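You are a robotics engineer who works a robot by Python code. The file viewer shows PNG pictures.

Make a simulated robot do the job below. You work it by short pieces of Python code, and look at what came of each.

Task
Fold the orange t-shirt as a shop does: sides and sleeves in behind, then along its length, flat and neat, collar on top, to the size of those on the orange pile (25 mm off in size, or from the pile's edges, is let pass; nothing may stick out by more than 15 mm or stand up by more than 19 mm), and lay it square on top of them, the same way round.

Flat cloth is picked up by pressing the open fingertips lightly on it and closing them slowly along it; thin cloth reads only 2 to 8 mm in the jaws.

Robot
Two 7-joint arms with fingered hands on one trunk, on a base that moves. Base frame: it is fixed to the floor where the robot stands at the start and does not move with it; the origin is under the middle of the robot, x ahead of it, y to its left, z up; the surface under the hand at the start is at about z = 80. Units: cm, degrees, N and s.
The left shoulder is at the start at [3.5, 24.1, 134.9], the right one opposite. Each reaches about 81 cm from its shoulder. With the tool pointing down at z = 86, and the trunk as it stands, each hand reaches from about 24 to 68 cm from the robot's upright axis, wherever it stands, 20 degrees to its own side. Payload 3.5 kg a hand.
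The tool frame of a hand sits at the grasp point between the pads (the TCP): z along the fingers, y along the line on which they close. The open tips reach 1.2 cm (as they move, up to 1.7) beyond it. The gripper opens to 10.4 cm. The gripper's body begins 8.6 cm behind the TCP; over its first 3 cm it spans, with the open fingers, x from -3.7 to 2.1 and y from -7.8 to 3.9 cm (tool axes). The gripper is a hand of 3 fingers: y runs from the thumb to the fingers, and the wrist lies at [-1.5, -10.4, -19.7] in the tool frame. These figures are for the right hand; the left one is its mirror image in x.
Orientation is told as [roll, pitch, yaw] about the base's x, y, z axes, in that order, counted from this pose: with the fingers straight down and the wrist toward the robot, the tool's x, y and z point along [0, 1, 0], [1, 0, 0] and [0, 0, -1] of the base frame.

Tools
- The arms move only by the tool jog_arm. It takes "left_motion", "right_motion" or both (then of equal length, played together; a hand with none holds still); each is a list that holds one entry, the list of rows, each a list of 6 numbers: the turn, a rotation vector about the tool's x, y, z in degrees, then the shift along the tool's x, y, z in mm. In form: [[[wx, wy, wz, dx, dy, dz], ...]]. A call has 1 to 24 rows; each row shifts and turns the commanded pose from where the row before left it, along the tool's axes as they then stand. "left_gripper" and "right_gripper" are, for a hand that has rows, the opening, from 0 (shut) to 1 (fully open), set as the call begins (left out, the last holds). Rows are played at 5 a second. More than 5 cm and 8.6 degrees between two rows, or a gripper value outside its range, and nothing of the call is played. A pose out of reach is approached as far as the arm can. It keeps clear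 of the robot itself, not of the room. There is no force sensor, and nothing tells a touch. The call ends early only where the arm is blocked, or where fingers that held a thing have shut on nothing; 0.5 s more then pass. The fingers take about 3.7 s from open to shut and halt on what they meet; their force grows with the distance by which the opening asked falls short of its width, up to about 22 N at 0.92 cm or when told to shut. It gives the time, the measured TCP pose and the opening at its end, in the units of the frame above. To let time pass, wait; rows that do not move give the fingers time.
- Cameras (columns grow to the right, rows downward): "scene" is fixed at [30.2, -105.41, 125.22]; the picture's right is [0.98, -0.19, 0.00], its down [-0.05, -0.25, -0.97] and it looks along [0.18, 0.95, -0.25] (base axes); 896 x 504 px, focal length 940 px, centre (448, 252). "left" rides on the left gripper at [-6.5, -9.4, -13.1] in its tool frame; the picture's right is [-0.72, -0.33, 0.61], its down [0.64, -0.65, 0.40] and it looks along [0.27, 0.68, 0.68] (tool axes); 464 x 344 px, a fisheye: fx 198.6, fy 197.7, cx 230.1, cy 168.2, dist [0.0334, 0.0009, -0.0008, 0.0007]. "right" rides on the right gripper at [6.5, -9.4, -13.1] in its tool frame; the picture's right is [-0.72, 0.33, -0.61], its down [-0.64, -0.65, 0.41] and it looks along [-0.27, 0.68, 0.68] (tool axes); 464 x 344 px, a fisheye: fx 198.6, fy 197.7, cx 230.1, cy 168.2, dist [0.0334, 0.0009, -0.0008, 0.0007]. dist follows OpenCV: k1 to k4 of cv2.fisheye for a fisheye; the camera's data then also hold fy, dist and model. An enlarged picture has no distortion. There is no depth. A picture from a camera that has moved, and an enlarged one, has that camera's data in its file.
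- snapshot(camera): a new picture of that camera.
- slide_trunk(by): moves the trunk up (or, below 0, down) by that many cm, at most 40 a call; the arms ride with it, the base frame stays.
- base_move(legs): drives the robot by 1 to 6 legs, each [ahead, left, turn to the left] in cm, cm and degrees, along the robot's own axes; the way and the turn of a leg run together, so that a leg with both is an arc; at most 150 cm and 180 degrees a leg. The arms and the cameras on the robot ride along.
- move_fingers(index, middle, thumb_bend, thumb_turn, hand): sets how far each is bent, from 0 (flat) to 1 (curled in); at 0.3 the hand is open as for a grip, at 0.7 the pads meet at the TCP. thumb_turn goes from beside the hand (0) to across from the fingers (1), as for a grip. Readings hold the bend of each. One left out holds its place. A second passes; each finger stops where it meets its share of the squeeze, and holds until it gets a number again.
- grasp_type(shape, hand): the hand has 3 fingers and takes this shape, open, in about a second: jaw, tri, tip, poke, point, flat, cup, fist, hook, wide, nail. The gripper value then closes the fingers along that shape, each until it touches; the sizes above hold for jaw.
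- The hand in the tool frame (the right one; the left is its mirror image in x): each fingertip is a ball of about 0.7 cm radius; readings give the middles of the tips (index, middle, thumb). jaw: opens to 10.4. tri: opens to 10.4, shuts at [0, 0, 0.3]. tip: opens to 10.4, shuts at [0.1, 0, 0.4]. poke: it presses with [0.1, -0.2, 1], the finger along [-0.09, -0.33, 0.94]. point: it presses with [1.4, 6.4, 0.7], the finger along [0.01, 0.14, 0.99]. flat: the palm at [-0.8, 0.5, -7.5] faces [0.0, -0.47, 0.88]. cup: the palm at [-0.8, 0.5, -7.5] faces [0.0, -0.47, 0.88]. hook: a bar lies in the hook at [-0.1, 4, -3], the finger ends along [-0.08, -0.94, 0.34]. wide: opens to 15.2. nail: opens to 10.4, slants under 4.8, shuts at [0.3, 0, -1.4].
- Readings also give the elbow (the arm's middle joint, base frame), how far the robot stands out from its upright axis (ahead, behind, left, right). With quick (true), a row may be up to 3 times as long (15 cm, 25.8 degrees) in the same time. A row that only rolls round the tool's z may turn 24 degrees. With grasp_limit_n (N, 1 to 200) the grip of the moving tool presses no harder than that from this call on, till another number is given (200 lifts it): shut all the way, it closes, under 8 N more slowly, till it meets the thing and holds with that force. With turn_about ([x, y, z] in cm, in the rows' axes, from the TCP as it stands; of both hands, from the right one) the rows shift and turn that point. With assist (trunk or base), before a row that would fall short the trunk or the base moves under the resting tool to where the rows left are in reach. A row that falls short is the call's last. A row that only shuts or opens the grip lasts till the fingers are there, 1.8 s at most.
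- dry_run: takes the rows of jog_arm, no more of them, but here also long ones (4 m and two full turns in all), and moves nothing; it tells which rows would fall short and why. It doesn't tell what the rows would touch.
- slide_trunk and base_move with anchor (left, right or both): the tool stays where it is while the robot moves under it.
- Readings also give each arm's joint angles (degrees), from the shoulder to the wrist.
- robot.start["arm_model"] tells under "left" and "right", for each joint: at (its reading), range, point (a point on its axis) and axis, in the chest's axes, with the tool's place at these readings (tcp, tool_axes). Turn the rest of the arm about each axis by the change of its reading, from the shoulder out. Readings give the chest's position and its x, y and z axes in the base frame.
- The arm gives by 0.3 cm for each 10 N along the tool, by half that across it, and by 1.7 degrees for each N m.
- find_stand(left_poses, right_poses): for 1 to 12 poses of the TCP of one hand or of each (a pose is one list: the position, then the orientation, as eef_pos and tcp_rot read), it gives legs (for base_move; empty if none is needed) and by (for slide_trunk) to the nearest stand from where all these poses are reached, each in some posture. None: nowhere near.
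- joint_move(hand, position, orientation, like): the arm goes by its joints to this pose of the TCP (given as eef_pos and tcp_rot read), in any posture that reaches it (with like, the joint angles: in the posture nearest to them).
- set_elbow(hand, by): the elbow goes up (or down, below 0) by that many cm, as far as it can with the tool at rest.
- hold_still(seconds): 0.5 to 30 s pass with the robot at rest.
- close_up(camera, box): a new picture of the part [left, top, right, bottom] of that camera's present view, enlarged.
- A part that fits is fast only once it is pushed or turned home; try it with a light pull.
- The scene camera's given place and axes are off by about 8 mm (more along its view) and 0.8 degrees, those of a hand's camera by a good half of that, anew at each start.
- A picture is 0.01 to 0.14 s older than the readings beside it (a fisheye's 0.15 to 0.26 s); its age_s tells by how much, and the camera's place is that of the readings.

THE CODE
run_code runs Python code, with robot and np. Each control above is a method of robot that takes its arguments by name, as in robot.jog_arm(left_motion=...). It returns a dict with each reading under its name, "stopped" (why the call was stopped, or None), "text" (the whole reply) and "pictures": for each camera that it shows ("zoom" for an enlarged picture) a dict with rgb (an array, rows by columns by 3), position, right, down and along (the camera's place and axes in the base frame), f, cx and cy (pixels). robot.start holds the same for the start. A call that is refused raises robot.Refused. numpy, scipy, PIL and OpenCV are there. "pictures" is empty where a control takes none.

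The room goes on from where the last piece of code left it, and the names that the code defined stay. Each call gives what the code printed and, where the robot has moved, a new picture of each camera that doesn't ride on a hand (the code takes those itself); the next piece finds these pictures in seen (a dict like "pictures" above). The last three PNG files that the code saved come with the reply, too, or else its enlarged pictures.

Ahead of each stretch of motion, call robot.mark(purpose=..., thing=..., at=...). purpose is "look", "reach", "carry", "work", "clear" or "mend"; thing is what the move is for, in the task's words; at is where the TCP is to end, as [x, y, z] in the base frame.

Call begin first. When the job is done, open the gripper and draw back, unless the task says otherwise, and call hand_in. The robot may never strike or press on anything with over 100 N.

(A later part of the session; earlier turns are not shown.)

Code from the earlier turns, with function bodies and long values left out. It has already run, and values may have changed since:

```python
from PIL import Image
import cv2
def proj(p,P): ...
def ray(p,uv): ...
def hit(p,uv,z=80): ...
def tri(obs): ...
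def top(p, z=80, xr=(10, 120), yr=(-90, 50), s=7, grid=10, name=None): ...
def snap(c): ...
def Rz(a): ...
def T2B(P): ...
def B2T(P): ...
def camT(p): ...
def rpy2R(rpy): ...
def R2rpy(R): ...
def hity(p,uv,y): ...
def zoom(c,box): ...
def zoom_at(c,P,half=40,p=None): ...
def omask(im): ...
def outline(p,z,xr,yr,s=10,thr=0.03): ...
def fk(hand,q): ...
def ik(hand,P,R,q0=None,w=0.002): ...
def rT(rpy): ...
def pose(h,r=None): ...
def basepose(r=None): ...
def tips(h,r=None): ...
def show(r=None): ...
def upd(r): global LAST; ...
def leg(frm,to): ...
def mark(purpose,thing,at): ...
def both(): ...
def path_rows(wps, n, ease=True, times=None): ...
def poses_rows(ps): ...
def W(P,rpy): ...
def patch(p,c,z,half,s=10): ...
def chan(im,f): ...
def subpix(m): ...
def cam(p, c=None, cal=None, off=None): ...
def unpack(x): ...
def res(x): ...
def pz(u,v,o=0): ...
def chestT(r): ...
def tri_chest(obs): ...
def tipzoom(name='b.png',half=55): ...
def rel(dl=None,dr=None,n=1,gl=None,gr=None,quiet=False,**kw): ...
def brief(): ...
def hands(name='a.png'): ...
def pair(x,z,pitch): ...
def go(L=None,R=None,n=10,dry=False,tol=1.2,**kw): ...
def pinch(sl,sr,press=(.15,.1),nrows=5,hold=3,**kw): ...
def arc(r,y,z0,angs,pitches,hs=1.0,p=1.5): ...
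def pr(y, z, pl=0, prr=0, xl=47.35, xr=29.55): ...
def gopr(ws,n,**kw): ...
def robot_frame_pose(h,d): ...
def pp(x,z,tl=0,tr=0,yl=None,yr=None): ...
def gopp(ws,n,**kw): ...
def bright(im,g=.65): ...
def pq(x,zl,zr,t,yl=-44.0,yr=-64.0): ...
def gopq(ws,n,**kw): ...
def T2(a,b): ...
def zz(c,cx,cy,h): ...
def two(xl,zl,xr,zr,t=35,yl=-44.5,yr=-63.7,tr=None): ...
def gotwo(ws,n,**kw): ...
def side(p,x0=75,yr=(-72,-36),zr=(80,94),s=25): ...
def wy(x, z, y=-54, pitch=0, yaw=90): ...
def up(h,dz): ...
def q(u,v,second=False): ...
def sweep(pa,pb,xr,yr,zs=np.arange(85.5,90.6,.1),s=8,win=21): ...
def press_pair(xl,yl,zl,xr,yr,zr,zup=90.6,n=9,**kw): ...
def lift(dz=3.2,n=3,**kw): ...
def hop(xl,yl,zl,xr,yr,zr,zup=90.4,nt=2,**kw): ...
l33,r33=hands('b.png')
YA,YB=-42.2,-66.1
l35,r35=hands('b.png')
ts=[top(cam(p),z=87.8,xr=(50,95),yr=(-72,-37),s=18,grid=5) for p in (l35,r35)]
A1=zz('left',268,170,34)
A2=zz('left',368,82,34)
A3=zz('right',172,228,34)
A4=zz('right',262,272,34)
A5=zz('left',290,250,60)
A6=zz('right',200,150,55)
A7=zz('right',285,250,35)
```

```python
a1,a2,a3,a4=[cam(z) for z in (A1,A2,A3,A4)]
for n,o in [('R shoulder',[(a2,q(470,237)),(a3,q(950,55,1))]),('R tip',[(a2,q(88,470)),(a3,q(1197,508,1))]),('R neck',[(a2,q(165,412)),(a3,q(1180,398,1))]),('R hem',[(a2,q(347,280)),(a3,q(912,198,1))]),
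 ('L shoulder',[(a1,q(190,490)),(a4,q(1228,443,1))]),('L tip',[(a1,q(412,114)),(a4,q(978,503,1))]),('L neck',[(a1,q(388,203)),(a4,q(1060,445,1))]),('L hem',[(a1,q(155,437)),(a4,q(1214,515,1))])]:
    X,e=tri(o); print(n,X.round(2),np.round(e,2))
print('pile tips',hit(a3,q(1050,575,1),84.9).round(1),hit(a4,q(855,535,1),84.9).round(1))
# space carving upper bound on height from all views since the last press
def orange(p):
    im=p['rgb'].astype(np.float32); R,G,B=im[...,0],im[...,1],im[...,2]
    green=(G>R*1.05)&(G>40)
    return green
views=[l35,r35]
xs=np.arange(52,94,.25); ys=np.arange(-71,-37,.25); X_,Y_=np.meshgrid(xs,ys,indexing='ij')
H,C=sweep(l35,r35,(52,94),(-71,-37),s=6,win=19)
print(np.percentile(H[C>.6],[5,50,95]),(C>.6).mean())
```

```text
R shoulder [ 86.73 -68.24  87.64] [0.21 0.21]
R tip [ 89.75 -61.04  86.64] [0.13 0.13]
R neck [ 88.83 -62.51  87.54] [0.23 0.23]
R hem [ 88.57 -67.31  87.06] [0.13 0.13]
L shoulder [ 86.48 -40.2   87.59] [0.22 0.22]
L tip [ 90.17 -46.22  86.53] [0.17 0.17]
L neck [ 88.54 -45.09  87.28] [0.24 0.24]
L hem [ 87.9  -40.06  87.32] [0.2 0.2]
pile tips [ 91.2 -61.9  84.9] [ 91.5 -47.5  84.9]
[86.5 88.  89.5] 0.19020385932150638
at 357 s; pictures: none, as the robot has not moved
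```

```python
def rp(x,y,z,t=-35): return pp(x,z,t,t,y,y)[1]
for w in ([rp(88.3,-66.7,88.7)],[rp(86,-66.7,88.7)],[rp(88.3,-41,88.9)],[rp(85.5,-41,88.9)]):
    d=robot.dry_run(right_motion=[path_rows([pose('right')]+w,12)]); print(d['text'][:200])
mark('work','hem corner of the orange t-shirt, tucked in',[86.2,-66.7,88.7])
go(R=[rp(89,-66.5,92),rp(88.2,-66.7,88.75)],n=10,gr=.3); brief(); print(tips('right').round(2))
l36,r36=hands('a.png')
B2=zz('right',315,300,40); B3=zz('right',205,235,45); B4=zz('right',200,170,50)
Image.fromarray(np.hstack([B2['rgb'],bright(B3['rgb']),bright(B4['rgb'])])).save('b.png')
```

```text
every row is in reach
right fingertips at the last pose, as now bent (base frame): [[59.9, -90.6, 90.3], [60.4, -89.0, 90.4], [65.7, -91.9, 86.4]]
every row is in reach
right fingertips at the last pose, as now bent (base frame): [[57.7, -89.9, 90.3], [58.2, -88.3, 90.4], [63.5, -91.2, 86.3]]
every row is in reach
right fingertips at the last pose, as now bent (base frame): [[67.9, -66.2, 90.5], [68.4, -64.5, 90.5], [73.7, -67.4, 86.5]]
every row is in reach
right fingertips at the last pose, as now bent (base frame): [[65.3, -65.3, 90.5], [65.8, -63.7, 90.5], [71.1, -66.6, 86.5]]
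t 359.6 stopped None base [ 67.  -96.6  90.2] chest [ 67.4 -92.1 121.1] bow 7.1 trunk [-30.4, 45.0]
  left [ 77.98 -41.06  98.01] [0.1 0.  0. ] open 5.62 elbow [ 49. -60. 118.] q [91, -5, -83, 43, 107, -64, -48]
  right [ 88.26 -66.73  88.7 ] [ 1.000e-01 -3.500e+01  1.797e+02] open 4.48 elbow [121. -84. 115.] q [48, 80, -82, 112, 160, -47, -118]
left cmd [ 78 -41  98] at [ 77.98 -41.06  98.01] [0.1 0.  0. ] open 5.62 tipz [96.96 96.88 97.04] bend [0.48, 0.48, 0.49, 1.0] None
right cmd [ 88.2  -66.7   88.75] at [ 88.26 -66.73  88.7 ] [ 1.000e-01 -3.500e+01  1.797e+02] open 4.48 tipz [89.42 89.36 85.92] bend [0.53, 0.53, 0.53, 1.0] None
[[ 85.6  -67.33  90.12]
 [ 85.59 -65.57  90.06]
 [ 90.69 -66.69  86.62]]
at 360 s; pictures: scene, a.png, b.png
```

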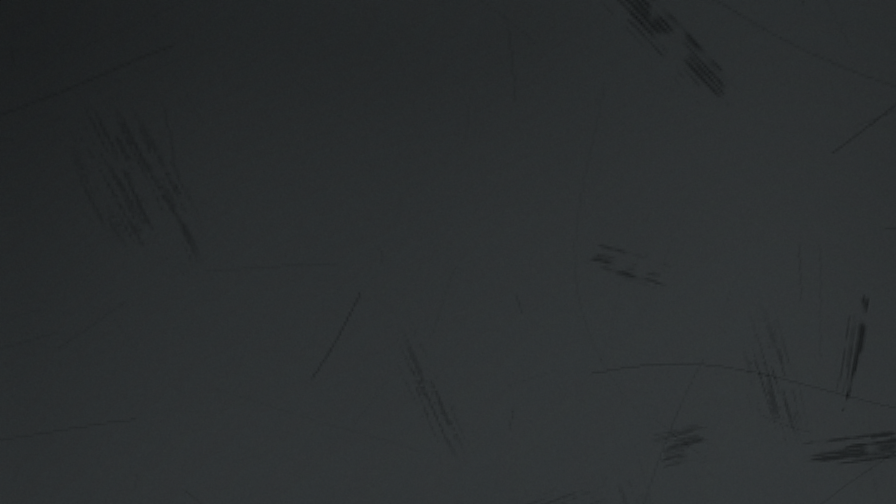

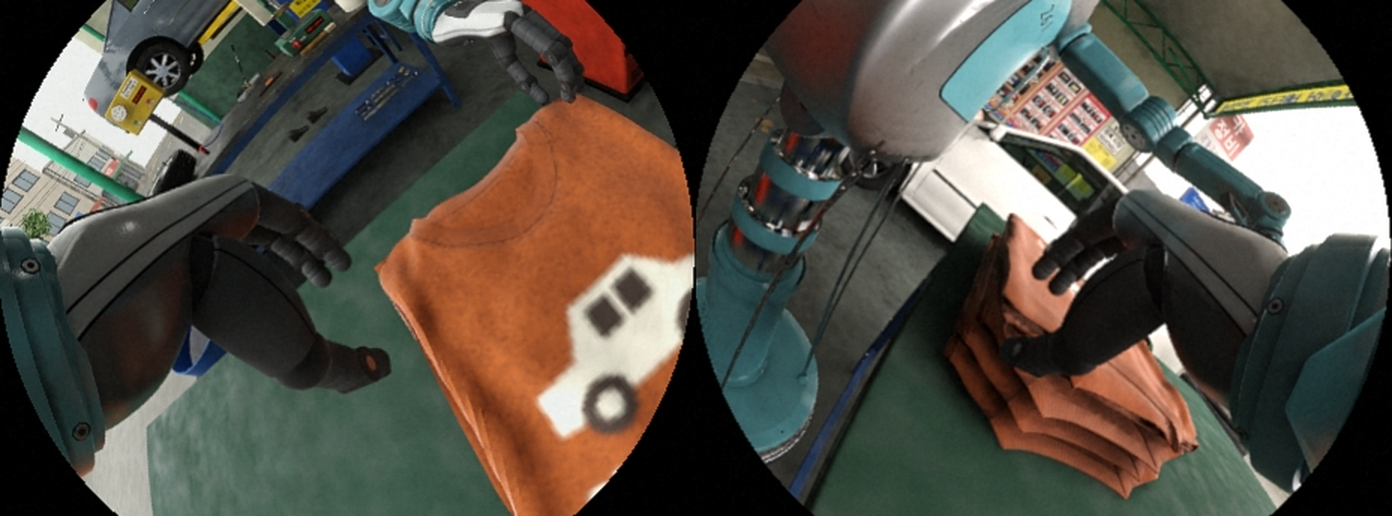

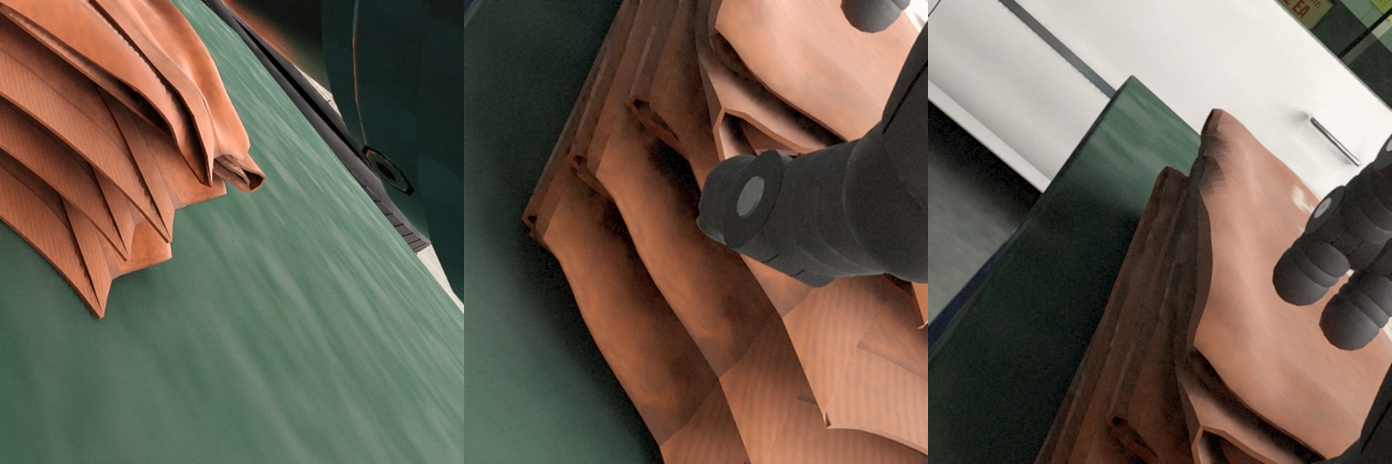

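```python
b3=cam(B3); b2=cam(B2)
for n,o in [('R hem',[(b3,(258,110)),(a3,q(912,198,1)),(a2,q(347,280))]),('R shoulder',[(b3,(253,33)),(a3,q(950,55,1)),(a2,q(470,237))]),('L hem',[(b2,(264,180)),(a4,q(1214,515,1)),(a1,q(155,437))]),('L sh',[(b2,(247,147)),(a4,q(1228,443,1)),(a1,q(190,490))])]:
    X,e=tri(o); print(n,X.round(2),np.round(e,2))
go(R=[rp(85.9,-66.8,88.8),rp(85.85,-66.8,88.8),rp(88.4,-66.6,89.0)],n=11,times=[0,6,7,11],ease=False,fromcmd=True); brief()
l37,r37=both()
B3n=zz('right',205,235,45); A2n=zz('left',368,82,34)
Image.fromarray(np.hstack([bright(B3['rgb']),bright(B3n['rgb']),bright(A2n['rgb'])])).save('b.png')
```

```text
R hem [ 88.59 -67.3   87.01] [0.05 0.12 0.16]
R shoulder [ 86.76 -68.16  87.59] [0.2  0.12 0.31]
L hem [ 87.98 -39.97  87.18] [0.12 0.24 0.22]
L sh [ 86.59 -40.08  87.41] [0.16 0.27 0.25]
t 362.3 stopped None base [ 67.  -96.6  90.2] chest [ 67.4 -92.1 121.1] bow 7.1 trunk [-30.4, 45.0]
  left [ 77.98 -41.06  98.01] [0.1 0.  0. ] open 5.62 elbow [ 49. -60. 118.] q [91, -5, -83, 43, 107, -64, -48]
  right [ 88.44 -66.61  89.  ] [  0.  -35.  179.7] open 4.48 elbow [121. -85. 115.] q [48, 80, -80, 112, 159, -48, -118]
left cmd [ 78 -41  98] at [ 77.98 -41.06  98.01] [0.1 0.  0. ] open 5.62 tipz [96.96 96.88 97.04] bend [0.48, 0.48, 0.49, 1.0] None
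right cmd [ 88.4 -66.6  89. ] at [ 88.44 -66.61  89.  ] [  0.  -35.  179.7] open 4.48 tipz [89.72 89.66 86.22] bend [0.53, 0.53, 0.53, 1.0] None
at 362 s; pictures: scene, b.png
```

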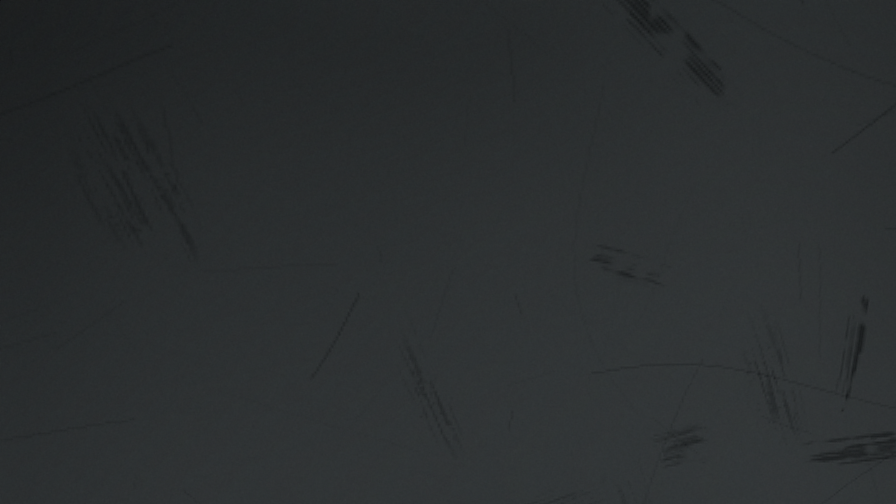

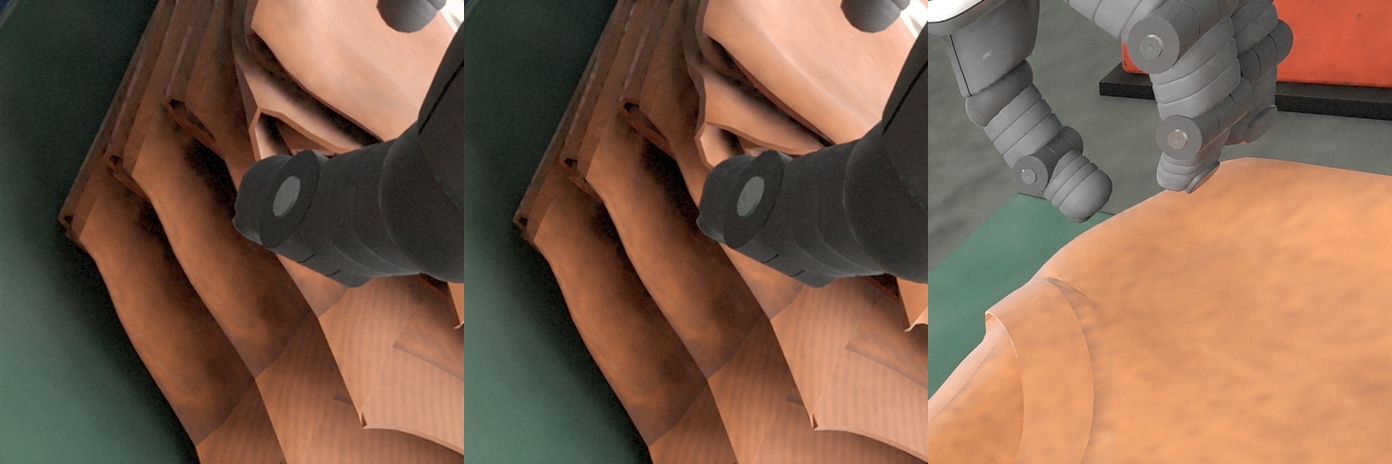

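```python
mark('work','other hem corner of the orange t-shirt, tucked in',[85.4,-40.7,88.9])
Lh=pp(66,101,0,0,-38,-38)[0]
go(L=[(0.5*(pose('left')[0]+Lh[0]),Lh[1]),Lh,Lh],R=[rp(90.5,-62,92),rp(90,-45,91.5),rp(87.9,-40.7,88.9)],n=14,times=[0,3,10,14]); brief(); print(tips('right').round(2))
l38,r38=hands('a.png')
D0=zz('right',205,235,45); E0=zz('left',270,130,30)
go(R=[rp(85.4,-40.7,88.9),rp(85.35,-40.7,88.9),rp(88,-40.9,89.1)],n=11,times=[0,6,7,11],ease=False,fromcmd=True); brief()
l39,r39=both()
D1=zz('right',205,235,45); E1=zz('left',270,130,30)
Image.fromarray(np.vstack([np.hstack([bright(D0['rgb']),bright(D1['rgb'])]),np.hstack([E0['rgb'],E1['rgb']])])).save('b.png')
```

```text
t 365.3 stopped None base [ 67.  -96.6  90.2] chest [ 67.4 -92.  121. ] bow 7.1 trunk [-30.4, 45.0]
  left [ 66.04 -37.96 100.93] [0.1 0.  0. ] open 5.62 elbow [ 40. -60. 119.] q [93, 11, -80, 50, 110, -72, -55]
  right [ 87.74 -40.79  88.81] [ 1.000e-01 -3.500e+01 -1.798e+02] open 4.48 elbow [104. -65. 108.] q [68, 28, -62, 28, 139, -88, -107]
left cmd [ 66 -38 101] at [ 66.04 -37.96 100.93] [0.1 0.  0. ] open 5.62 tipz [99.88 99.8  99.96] bend [0.48, 0.48, 0.49, 1.0] None
right cmd [ 87.9 -40.7  88.9] at [ 87.74 -40.79  88.81] [ 1.000e-01 -3.500e+01 -1.798e+02] open 4.48 tipz [89.53 89.47 86.03] bend [0.53, 0.53, 0.53, 1.0] None
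[[ 85.09 -41.41  90.23]
 [ 85.06 -39.65  90.17]
 [ 90.17 -40.72  86.73]]
t 367.9 stopped None base [ 67.  -96.6  90.2] chest [ 67.4 -92.  121. ] bow 7.1 trunk [-30.4, 45.0]
  left [ 66.05 -37.97 100.94] [0.1 0.  0. ] open 5.62 elbow [ 40. -60. 119.] q [93, 11, -80, 50, 110, -72, -55]
  right [ 87.87 -40.96  89.07] [ 1.000e-01 -3.500e+01 -1.799e+02] open 4.48 elbow [104. -66. 108.] q [67, 30, -61, 31, 138, -87, -106]
left cmd [ 66 -38 101] at [ 66.05 -37.97 100.94] [0.1 0.  0. ] open 5.62 tipz [99.89 99.81 99.97] bend [0.48, 0.48, 0.49, 1.0] None
right cmd [ 88.  -40.9  89.1] at [ 87.87 -40.96  89.07] [ 1.000e-01 -3.500e+01 -1.799e+02] open 4.48 tipz [89.79 89.73 86.29] bend [0.53, 0.53, 0.53, 1.0] None
at 368 s; pictures: scene, a.png, b.png
```

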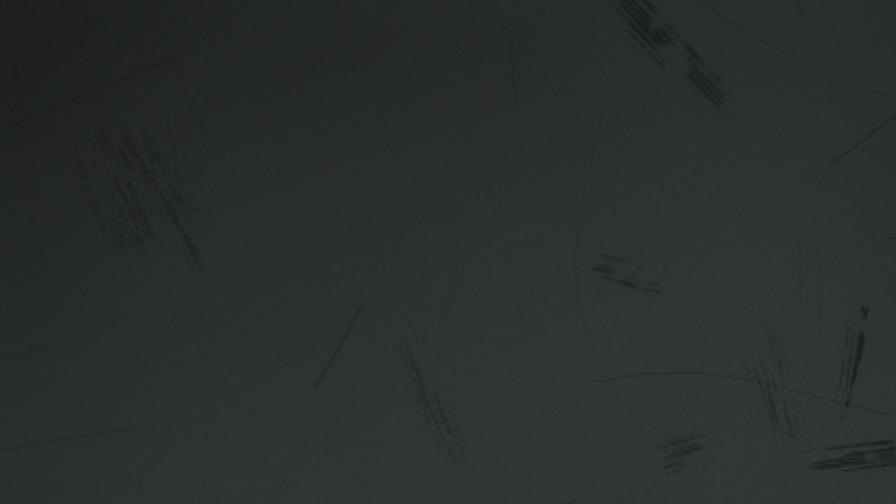

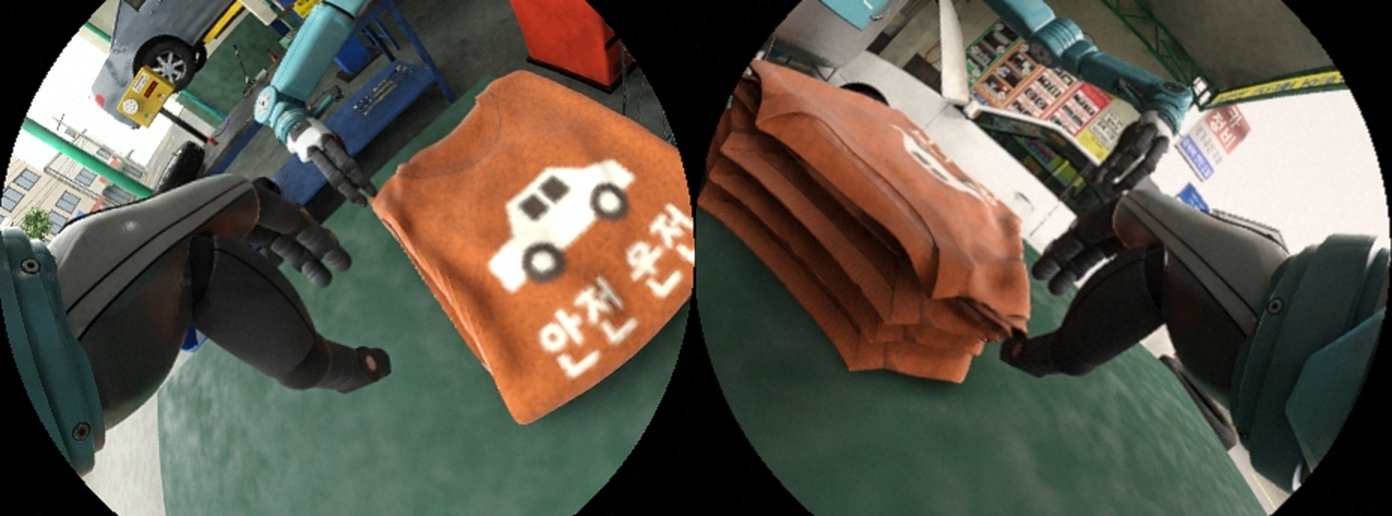

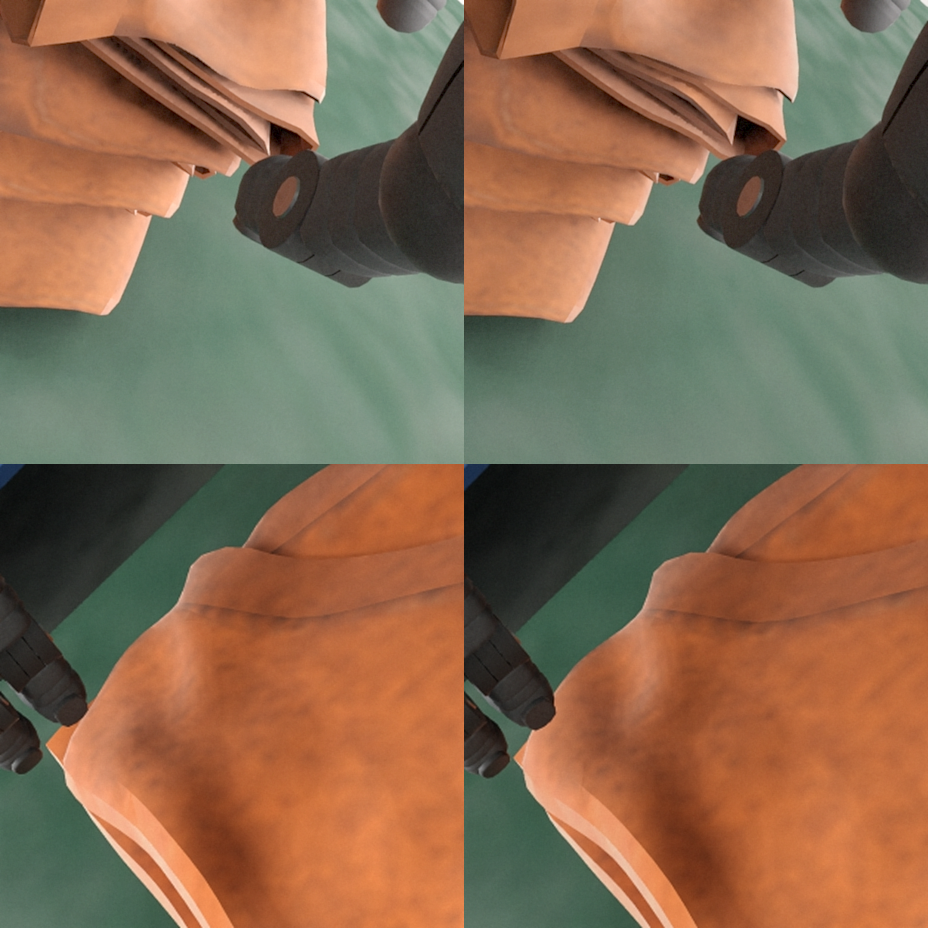

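```python
def sidey(p,y0,xr=(52,93),zr=(82,92),s=32):
    xs=np.arange(xr[0],xr[1],1/s); zs=np.arange(zr[1],zr[0],-1/s); X,Zg=np.meshgrid(xs,zs)
    uv=proj(p,np.stack([X,np.full_like(X,y0),Zg],-1)).astype(np.float32)
    im=cv2.remap(np.ascontiguousarray(p['rgb']),uv[...,0],uv[...,1],cv2.INTER_CUBIC)
    for z in range(85,91):
        r_=int((zr[1]-z)*s); 
        for c in range(0,im.shape[1],40): cv2.line(im,(c,r_),(c+8,r_),(255,255,255),1)
        cv2.putText(im,str(z),(2,r_-2),0,.45,(255,255,0),1)
    for x in range(55,93,5):
        c=int((x-xr[0])*s); cv2.line(im,(c,0),(c,20),(255,255,255),1); cv2.putText(im,str(x),(c+2,12),0,.45,(255,255,0),1)
    return im
G=zz('right',90,80,60); G2=zz('right',190,160,55)
Image.fromarray(np.hstack([bright(G['rgb']),bright(G2['rgb'])])).resize((1392,696),Image.LANCZOS).save('a.png')
Image.fromarray(np.vstack([sidey(cam(r39),-67.0),sidey(cam(l39),-67.0),sidey(cam(r37),-41.3)])).save('b.png')
d1,e1=cam(D1),cam(E1)
for n,o in [('L hem',[(d1,(786-464,143)),(e1,(515-464,757-464))]),('L sh',[(d1,(792-464,100)),(e1,(527-464,775-464))])]:
    X,e=tri(o); print(n,X.round(2),np.round(e,2))
print(cam(r39)['position'],cam(l39)['position'],cam(r37)['position'])
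```

```text
L hem [ 87.3  -39.81  87.14] [0.29 0.29]
L sh [ 85.99 -39.87  87.51] [0.28 0.28]
[103.98166097 -47.56399576  94.77093561] [ 57.33449048 -44.39635552 113.26348155] [104.48495282 -73.34265963  94.70112389]
at 368 s; pictures: a.png, b.png
```

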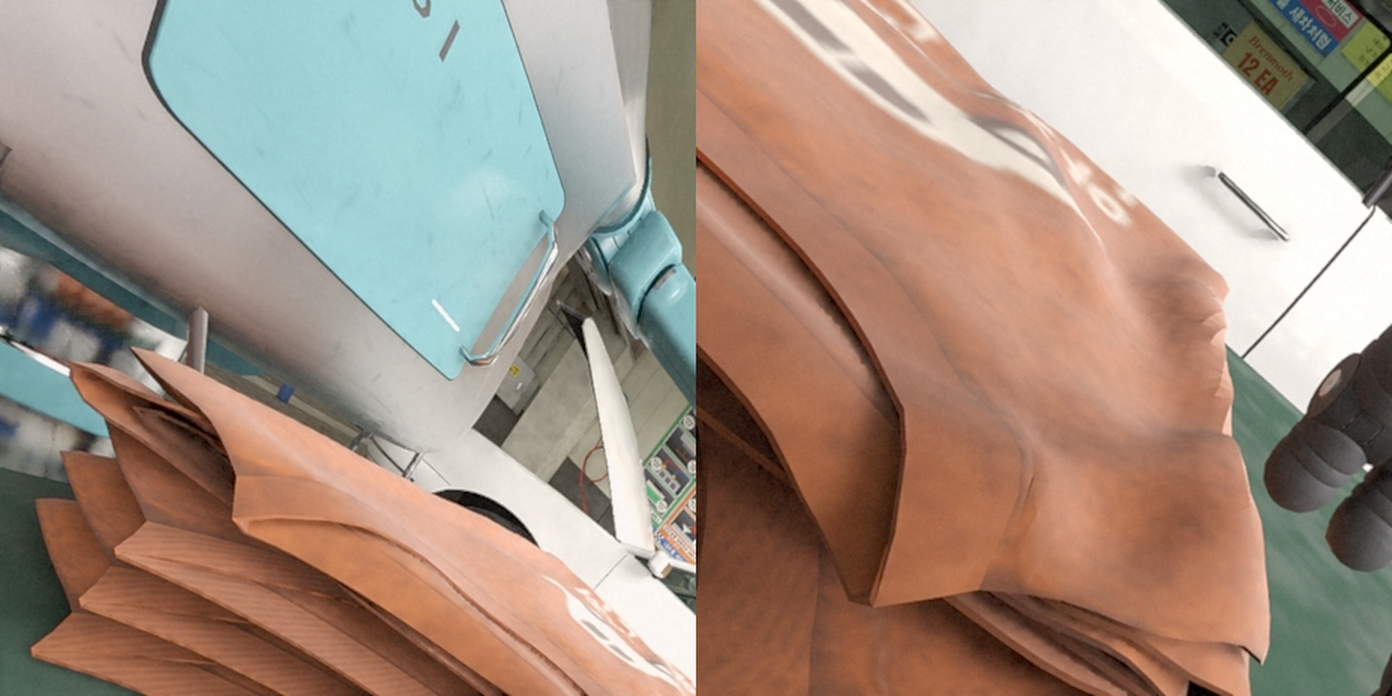

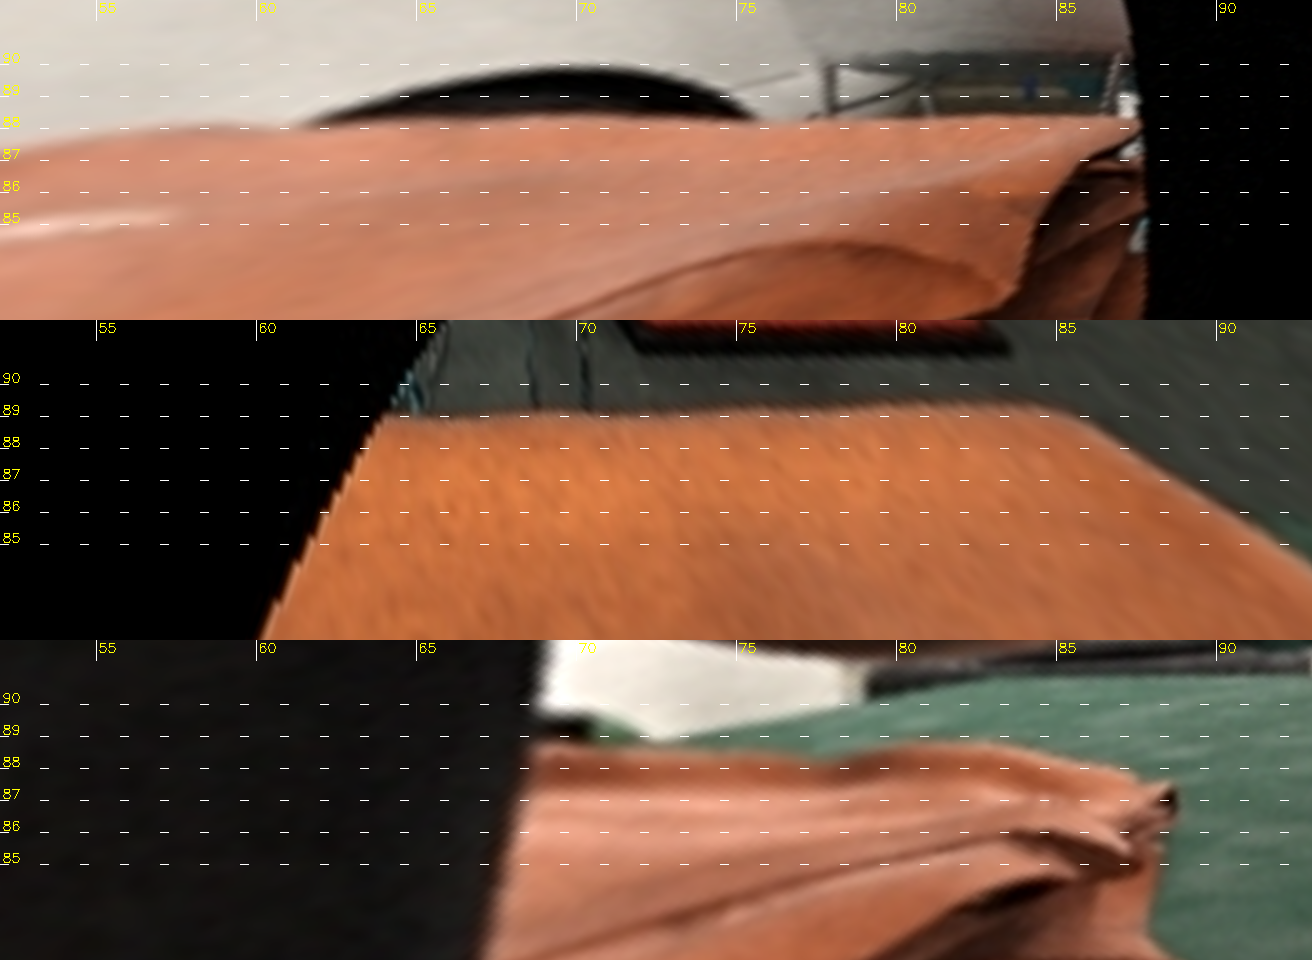

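```python
mark('clear','orange t-shirt on the pile',[94,-58,106])
Lh=pp(60,106,0,0,-38,-38)[0]
go(L=[(0.75*pose('left')[0]+.25*Lh[0],Lh[1]),Lh],R=[rp(91,-42,94,-33),rp(91,-58,106,0)],n=14,times=[0,4,14],gl=1,gr=1); brief()
upd(robot.hold_still(seconds=1.5))
l40,r40=hands('a.png')
ts=[top(cam(p),z=87.5,xr=(50,95),yr=(-72,-37),s=18,grid=5) for p in (l40,r40)]
Image.fromarray(np.hstack(ts)).save('b.png')
F1=zz('left',335,165,75); F2=zz('right',190,205,75)
Image.fromarray(np.hstack([F1['rgb'],F2['rgb']])).resize((1392,696),Image.LANCZOS).save('c.png')
```

```text
t 371.2 stopped None base [ 67.  -96.6  90.2] chest [ 67.4 -92.  121. ] bow 7.1 trunk [-30.4, 45.0]
  left [ 59.99 -37.95 106.  ] [0.1 0.  0. ] open 15.2 elbow [ 36. -61. 121.] q [96, 19, -77, 55, 112, -79, -55]
  right [ 91.06 -57.95 105.92] [1.0e-01 1.0e-01 1.8e+02] open 15.12 elbow [119. -77. 120.] q [86, 70, -67, 116, 118, -76, -44]
left cmd [ 60 -38 106] at [ 59.99 -37.95 106.  ] [0.1 0.  0. ] open 15.2 tipz [106.77 106.63 106.76] bend [0.14, 0.16, 0.0, 1.0] None
right cmd [ 91 -58 106] at [ 91.06 -57.95 105.92] [1.0e-01 1.0e-01 1.8e+02] open 15.12 tipz [106.61 106.47 106.7 ] bend [0.14, 0.16, 0.0, 1.0] None
at 373 s; pictures: scene, a.png, b.png, c.png
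```

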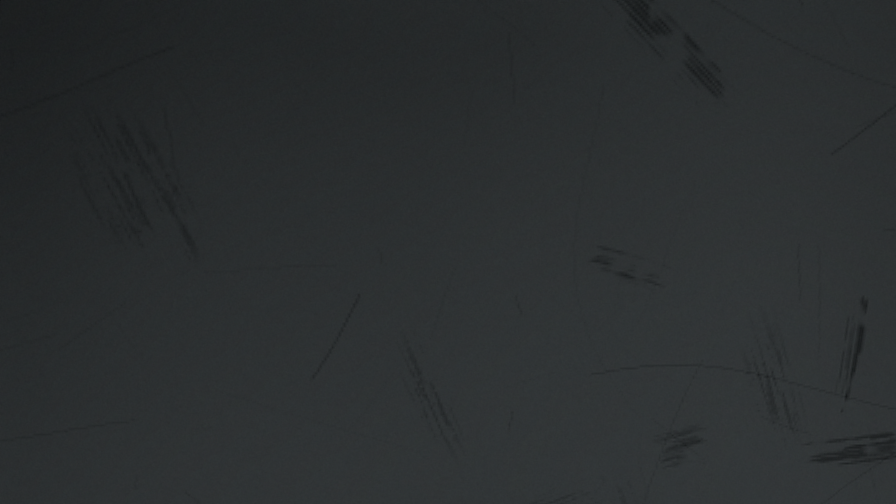

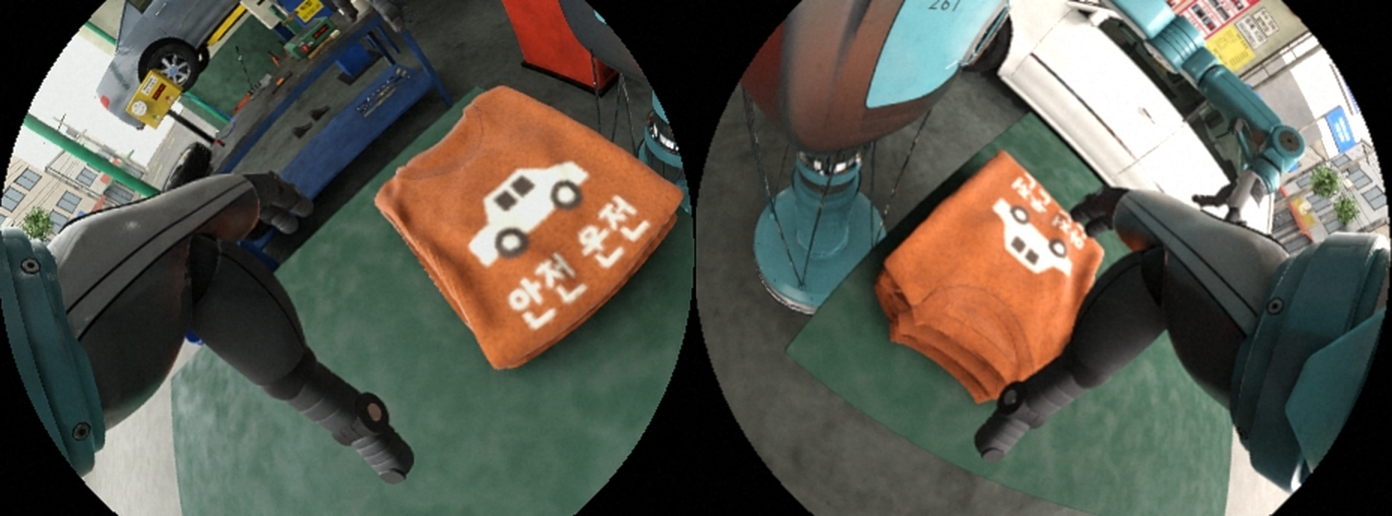

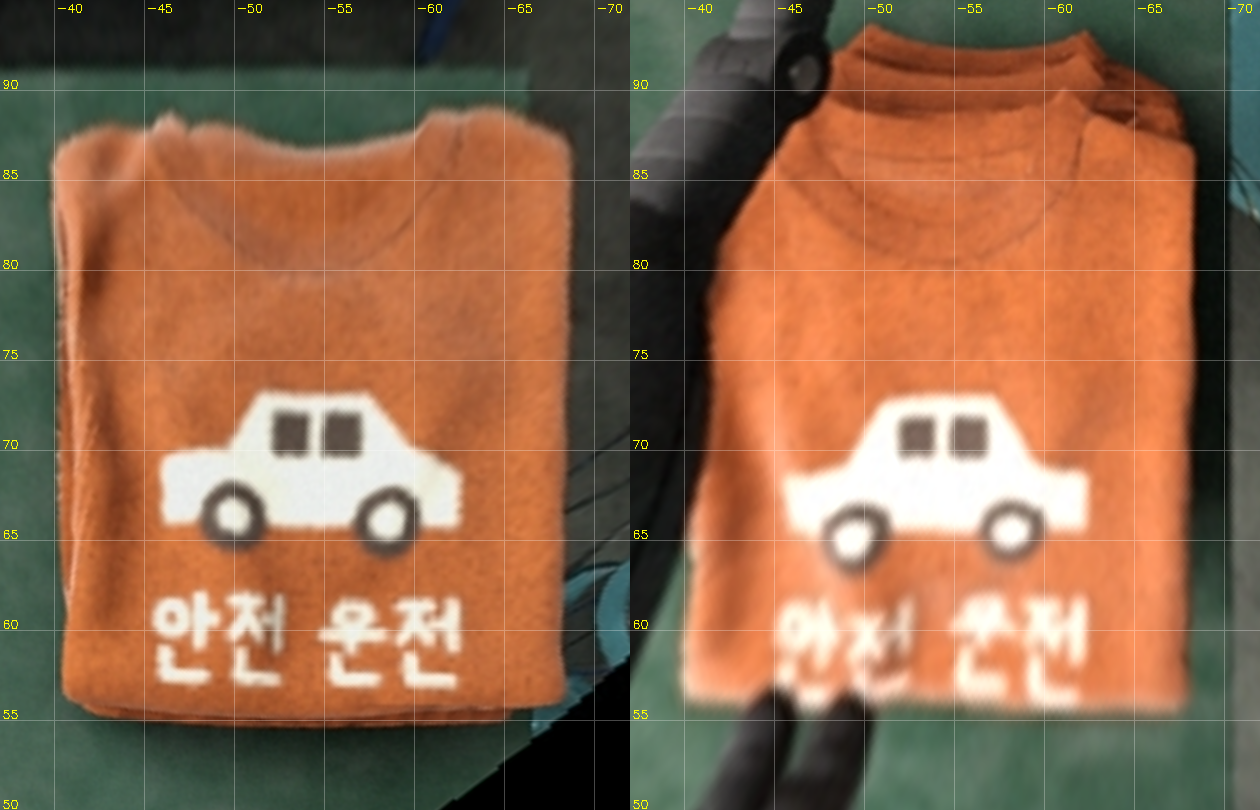

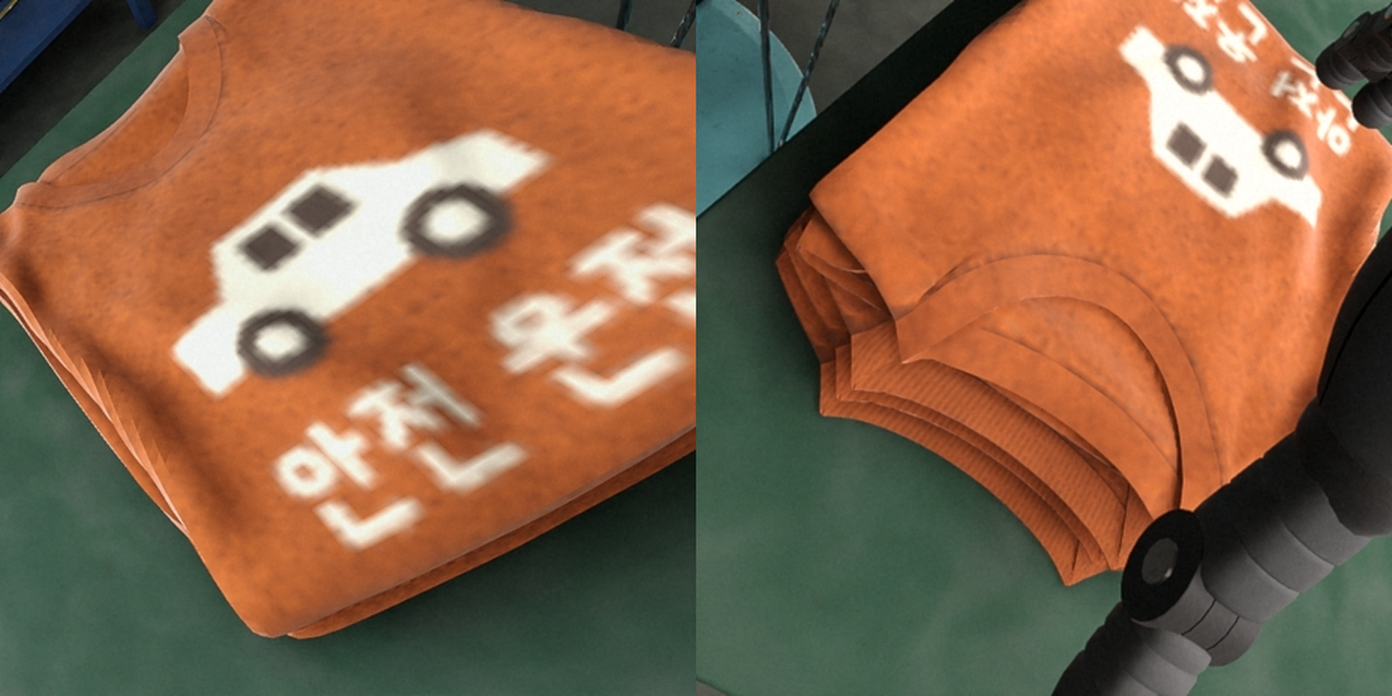

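```python
F3=zz('right',135,190,22); f3=cam(F3); g=cam(G); b3n=cam(B3n)
Image.fromarray(np.hstack([bright(F3['rgb']),bright(B3n['rgb'])])).resize((1392,696),Image.LANCZOS).save('c.png')
for n,o in [('R hem',[(g,q(72,365)),(b3n,(242,123))]),('R sh',[(g,q(133,348)),(b3n,(240,31))])]:
    X,e=tri(o); print(n,X.round(2),np.round(e,2),(proj(f3,X)*1.5).round())
```

```text
R hem [ 88.57 -67.13  86.72] [0. 0.] [179. 309.]
R sh [ 86.93 -68.11  87.67] [0.04 0.04] [223. 141.]
at 373 s; pictures: c.png
```

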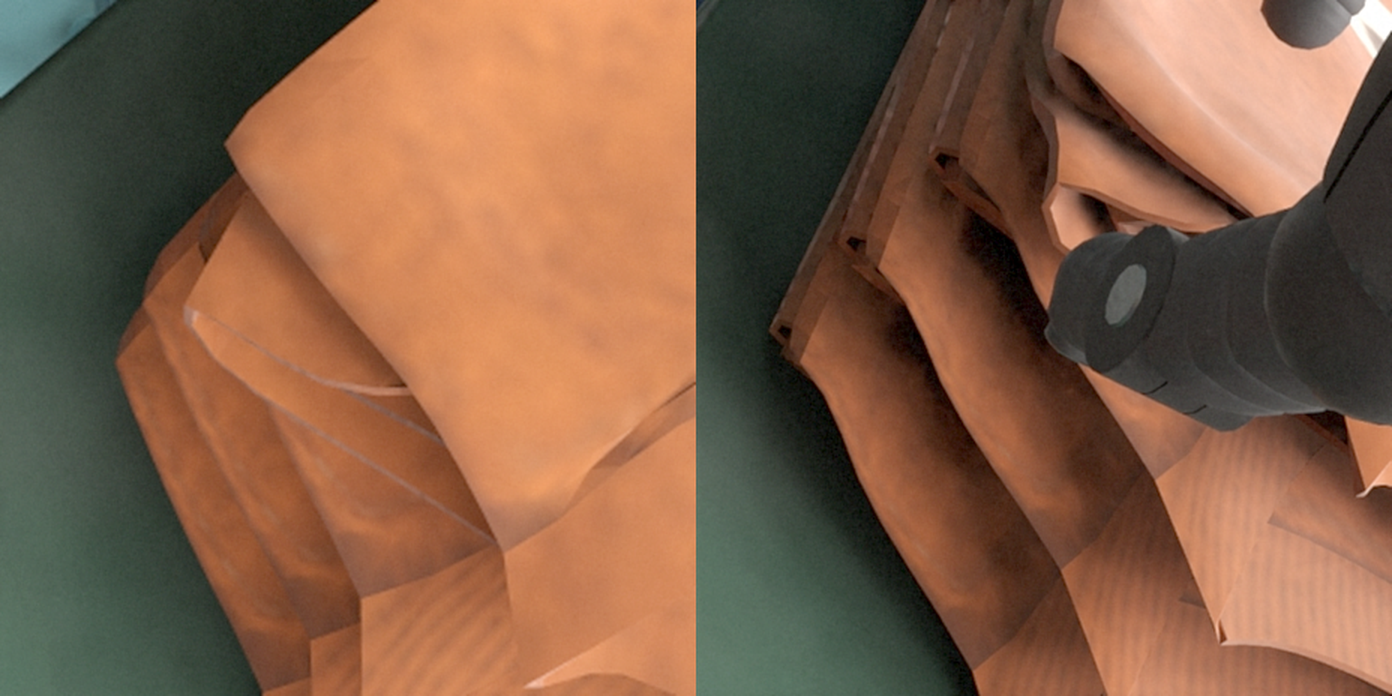

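Request:
hand_in()

```text
Handed in.
```

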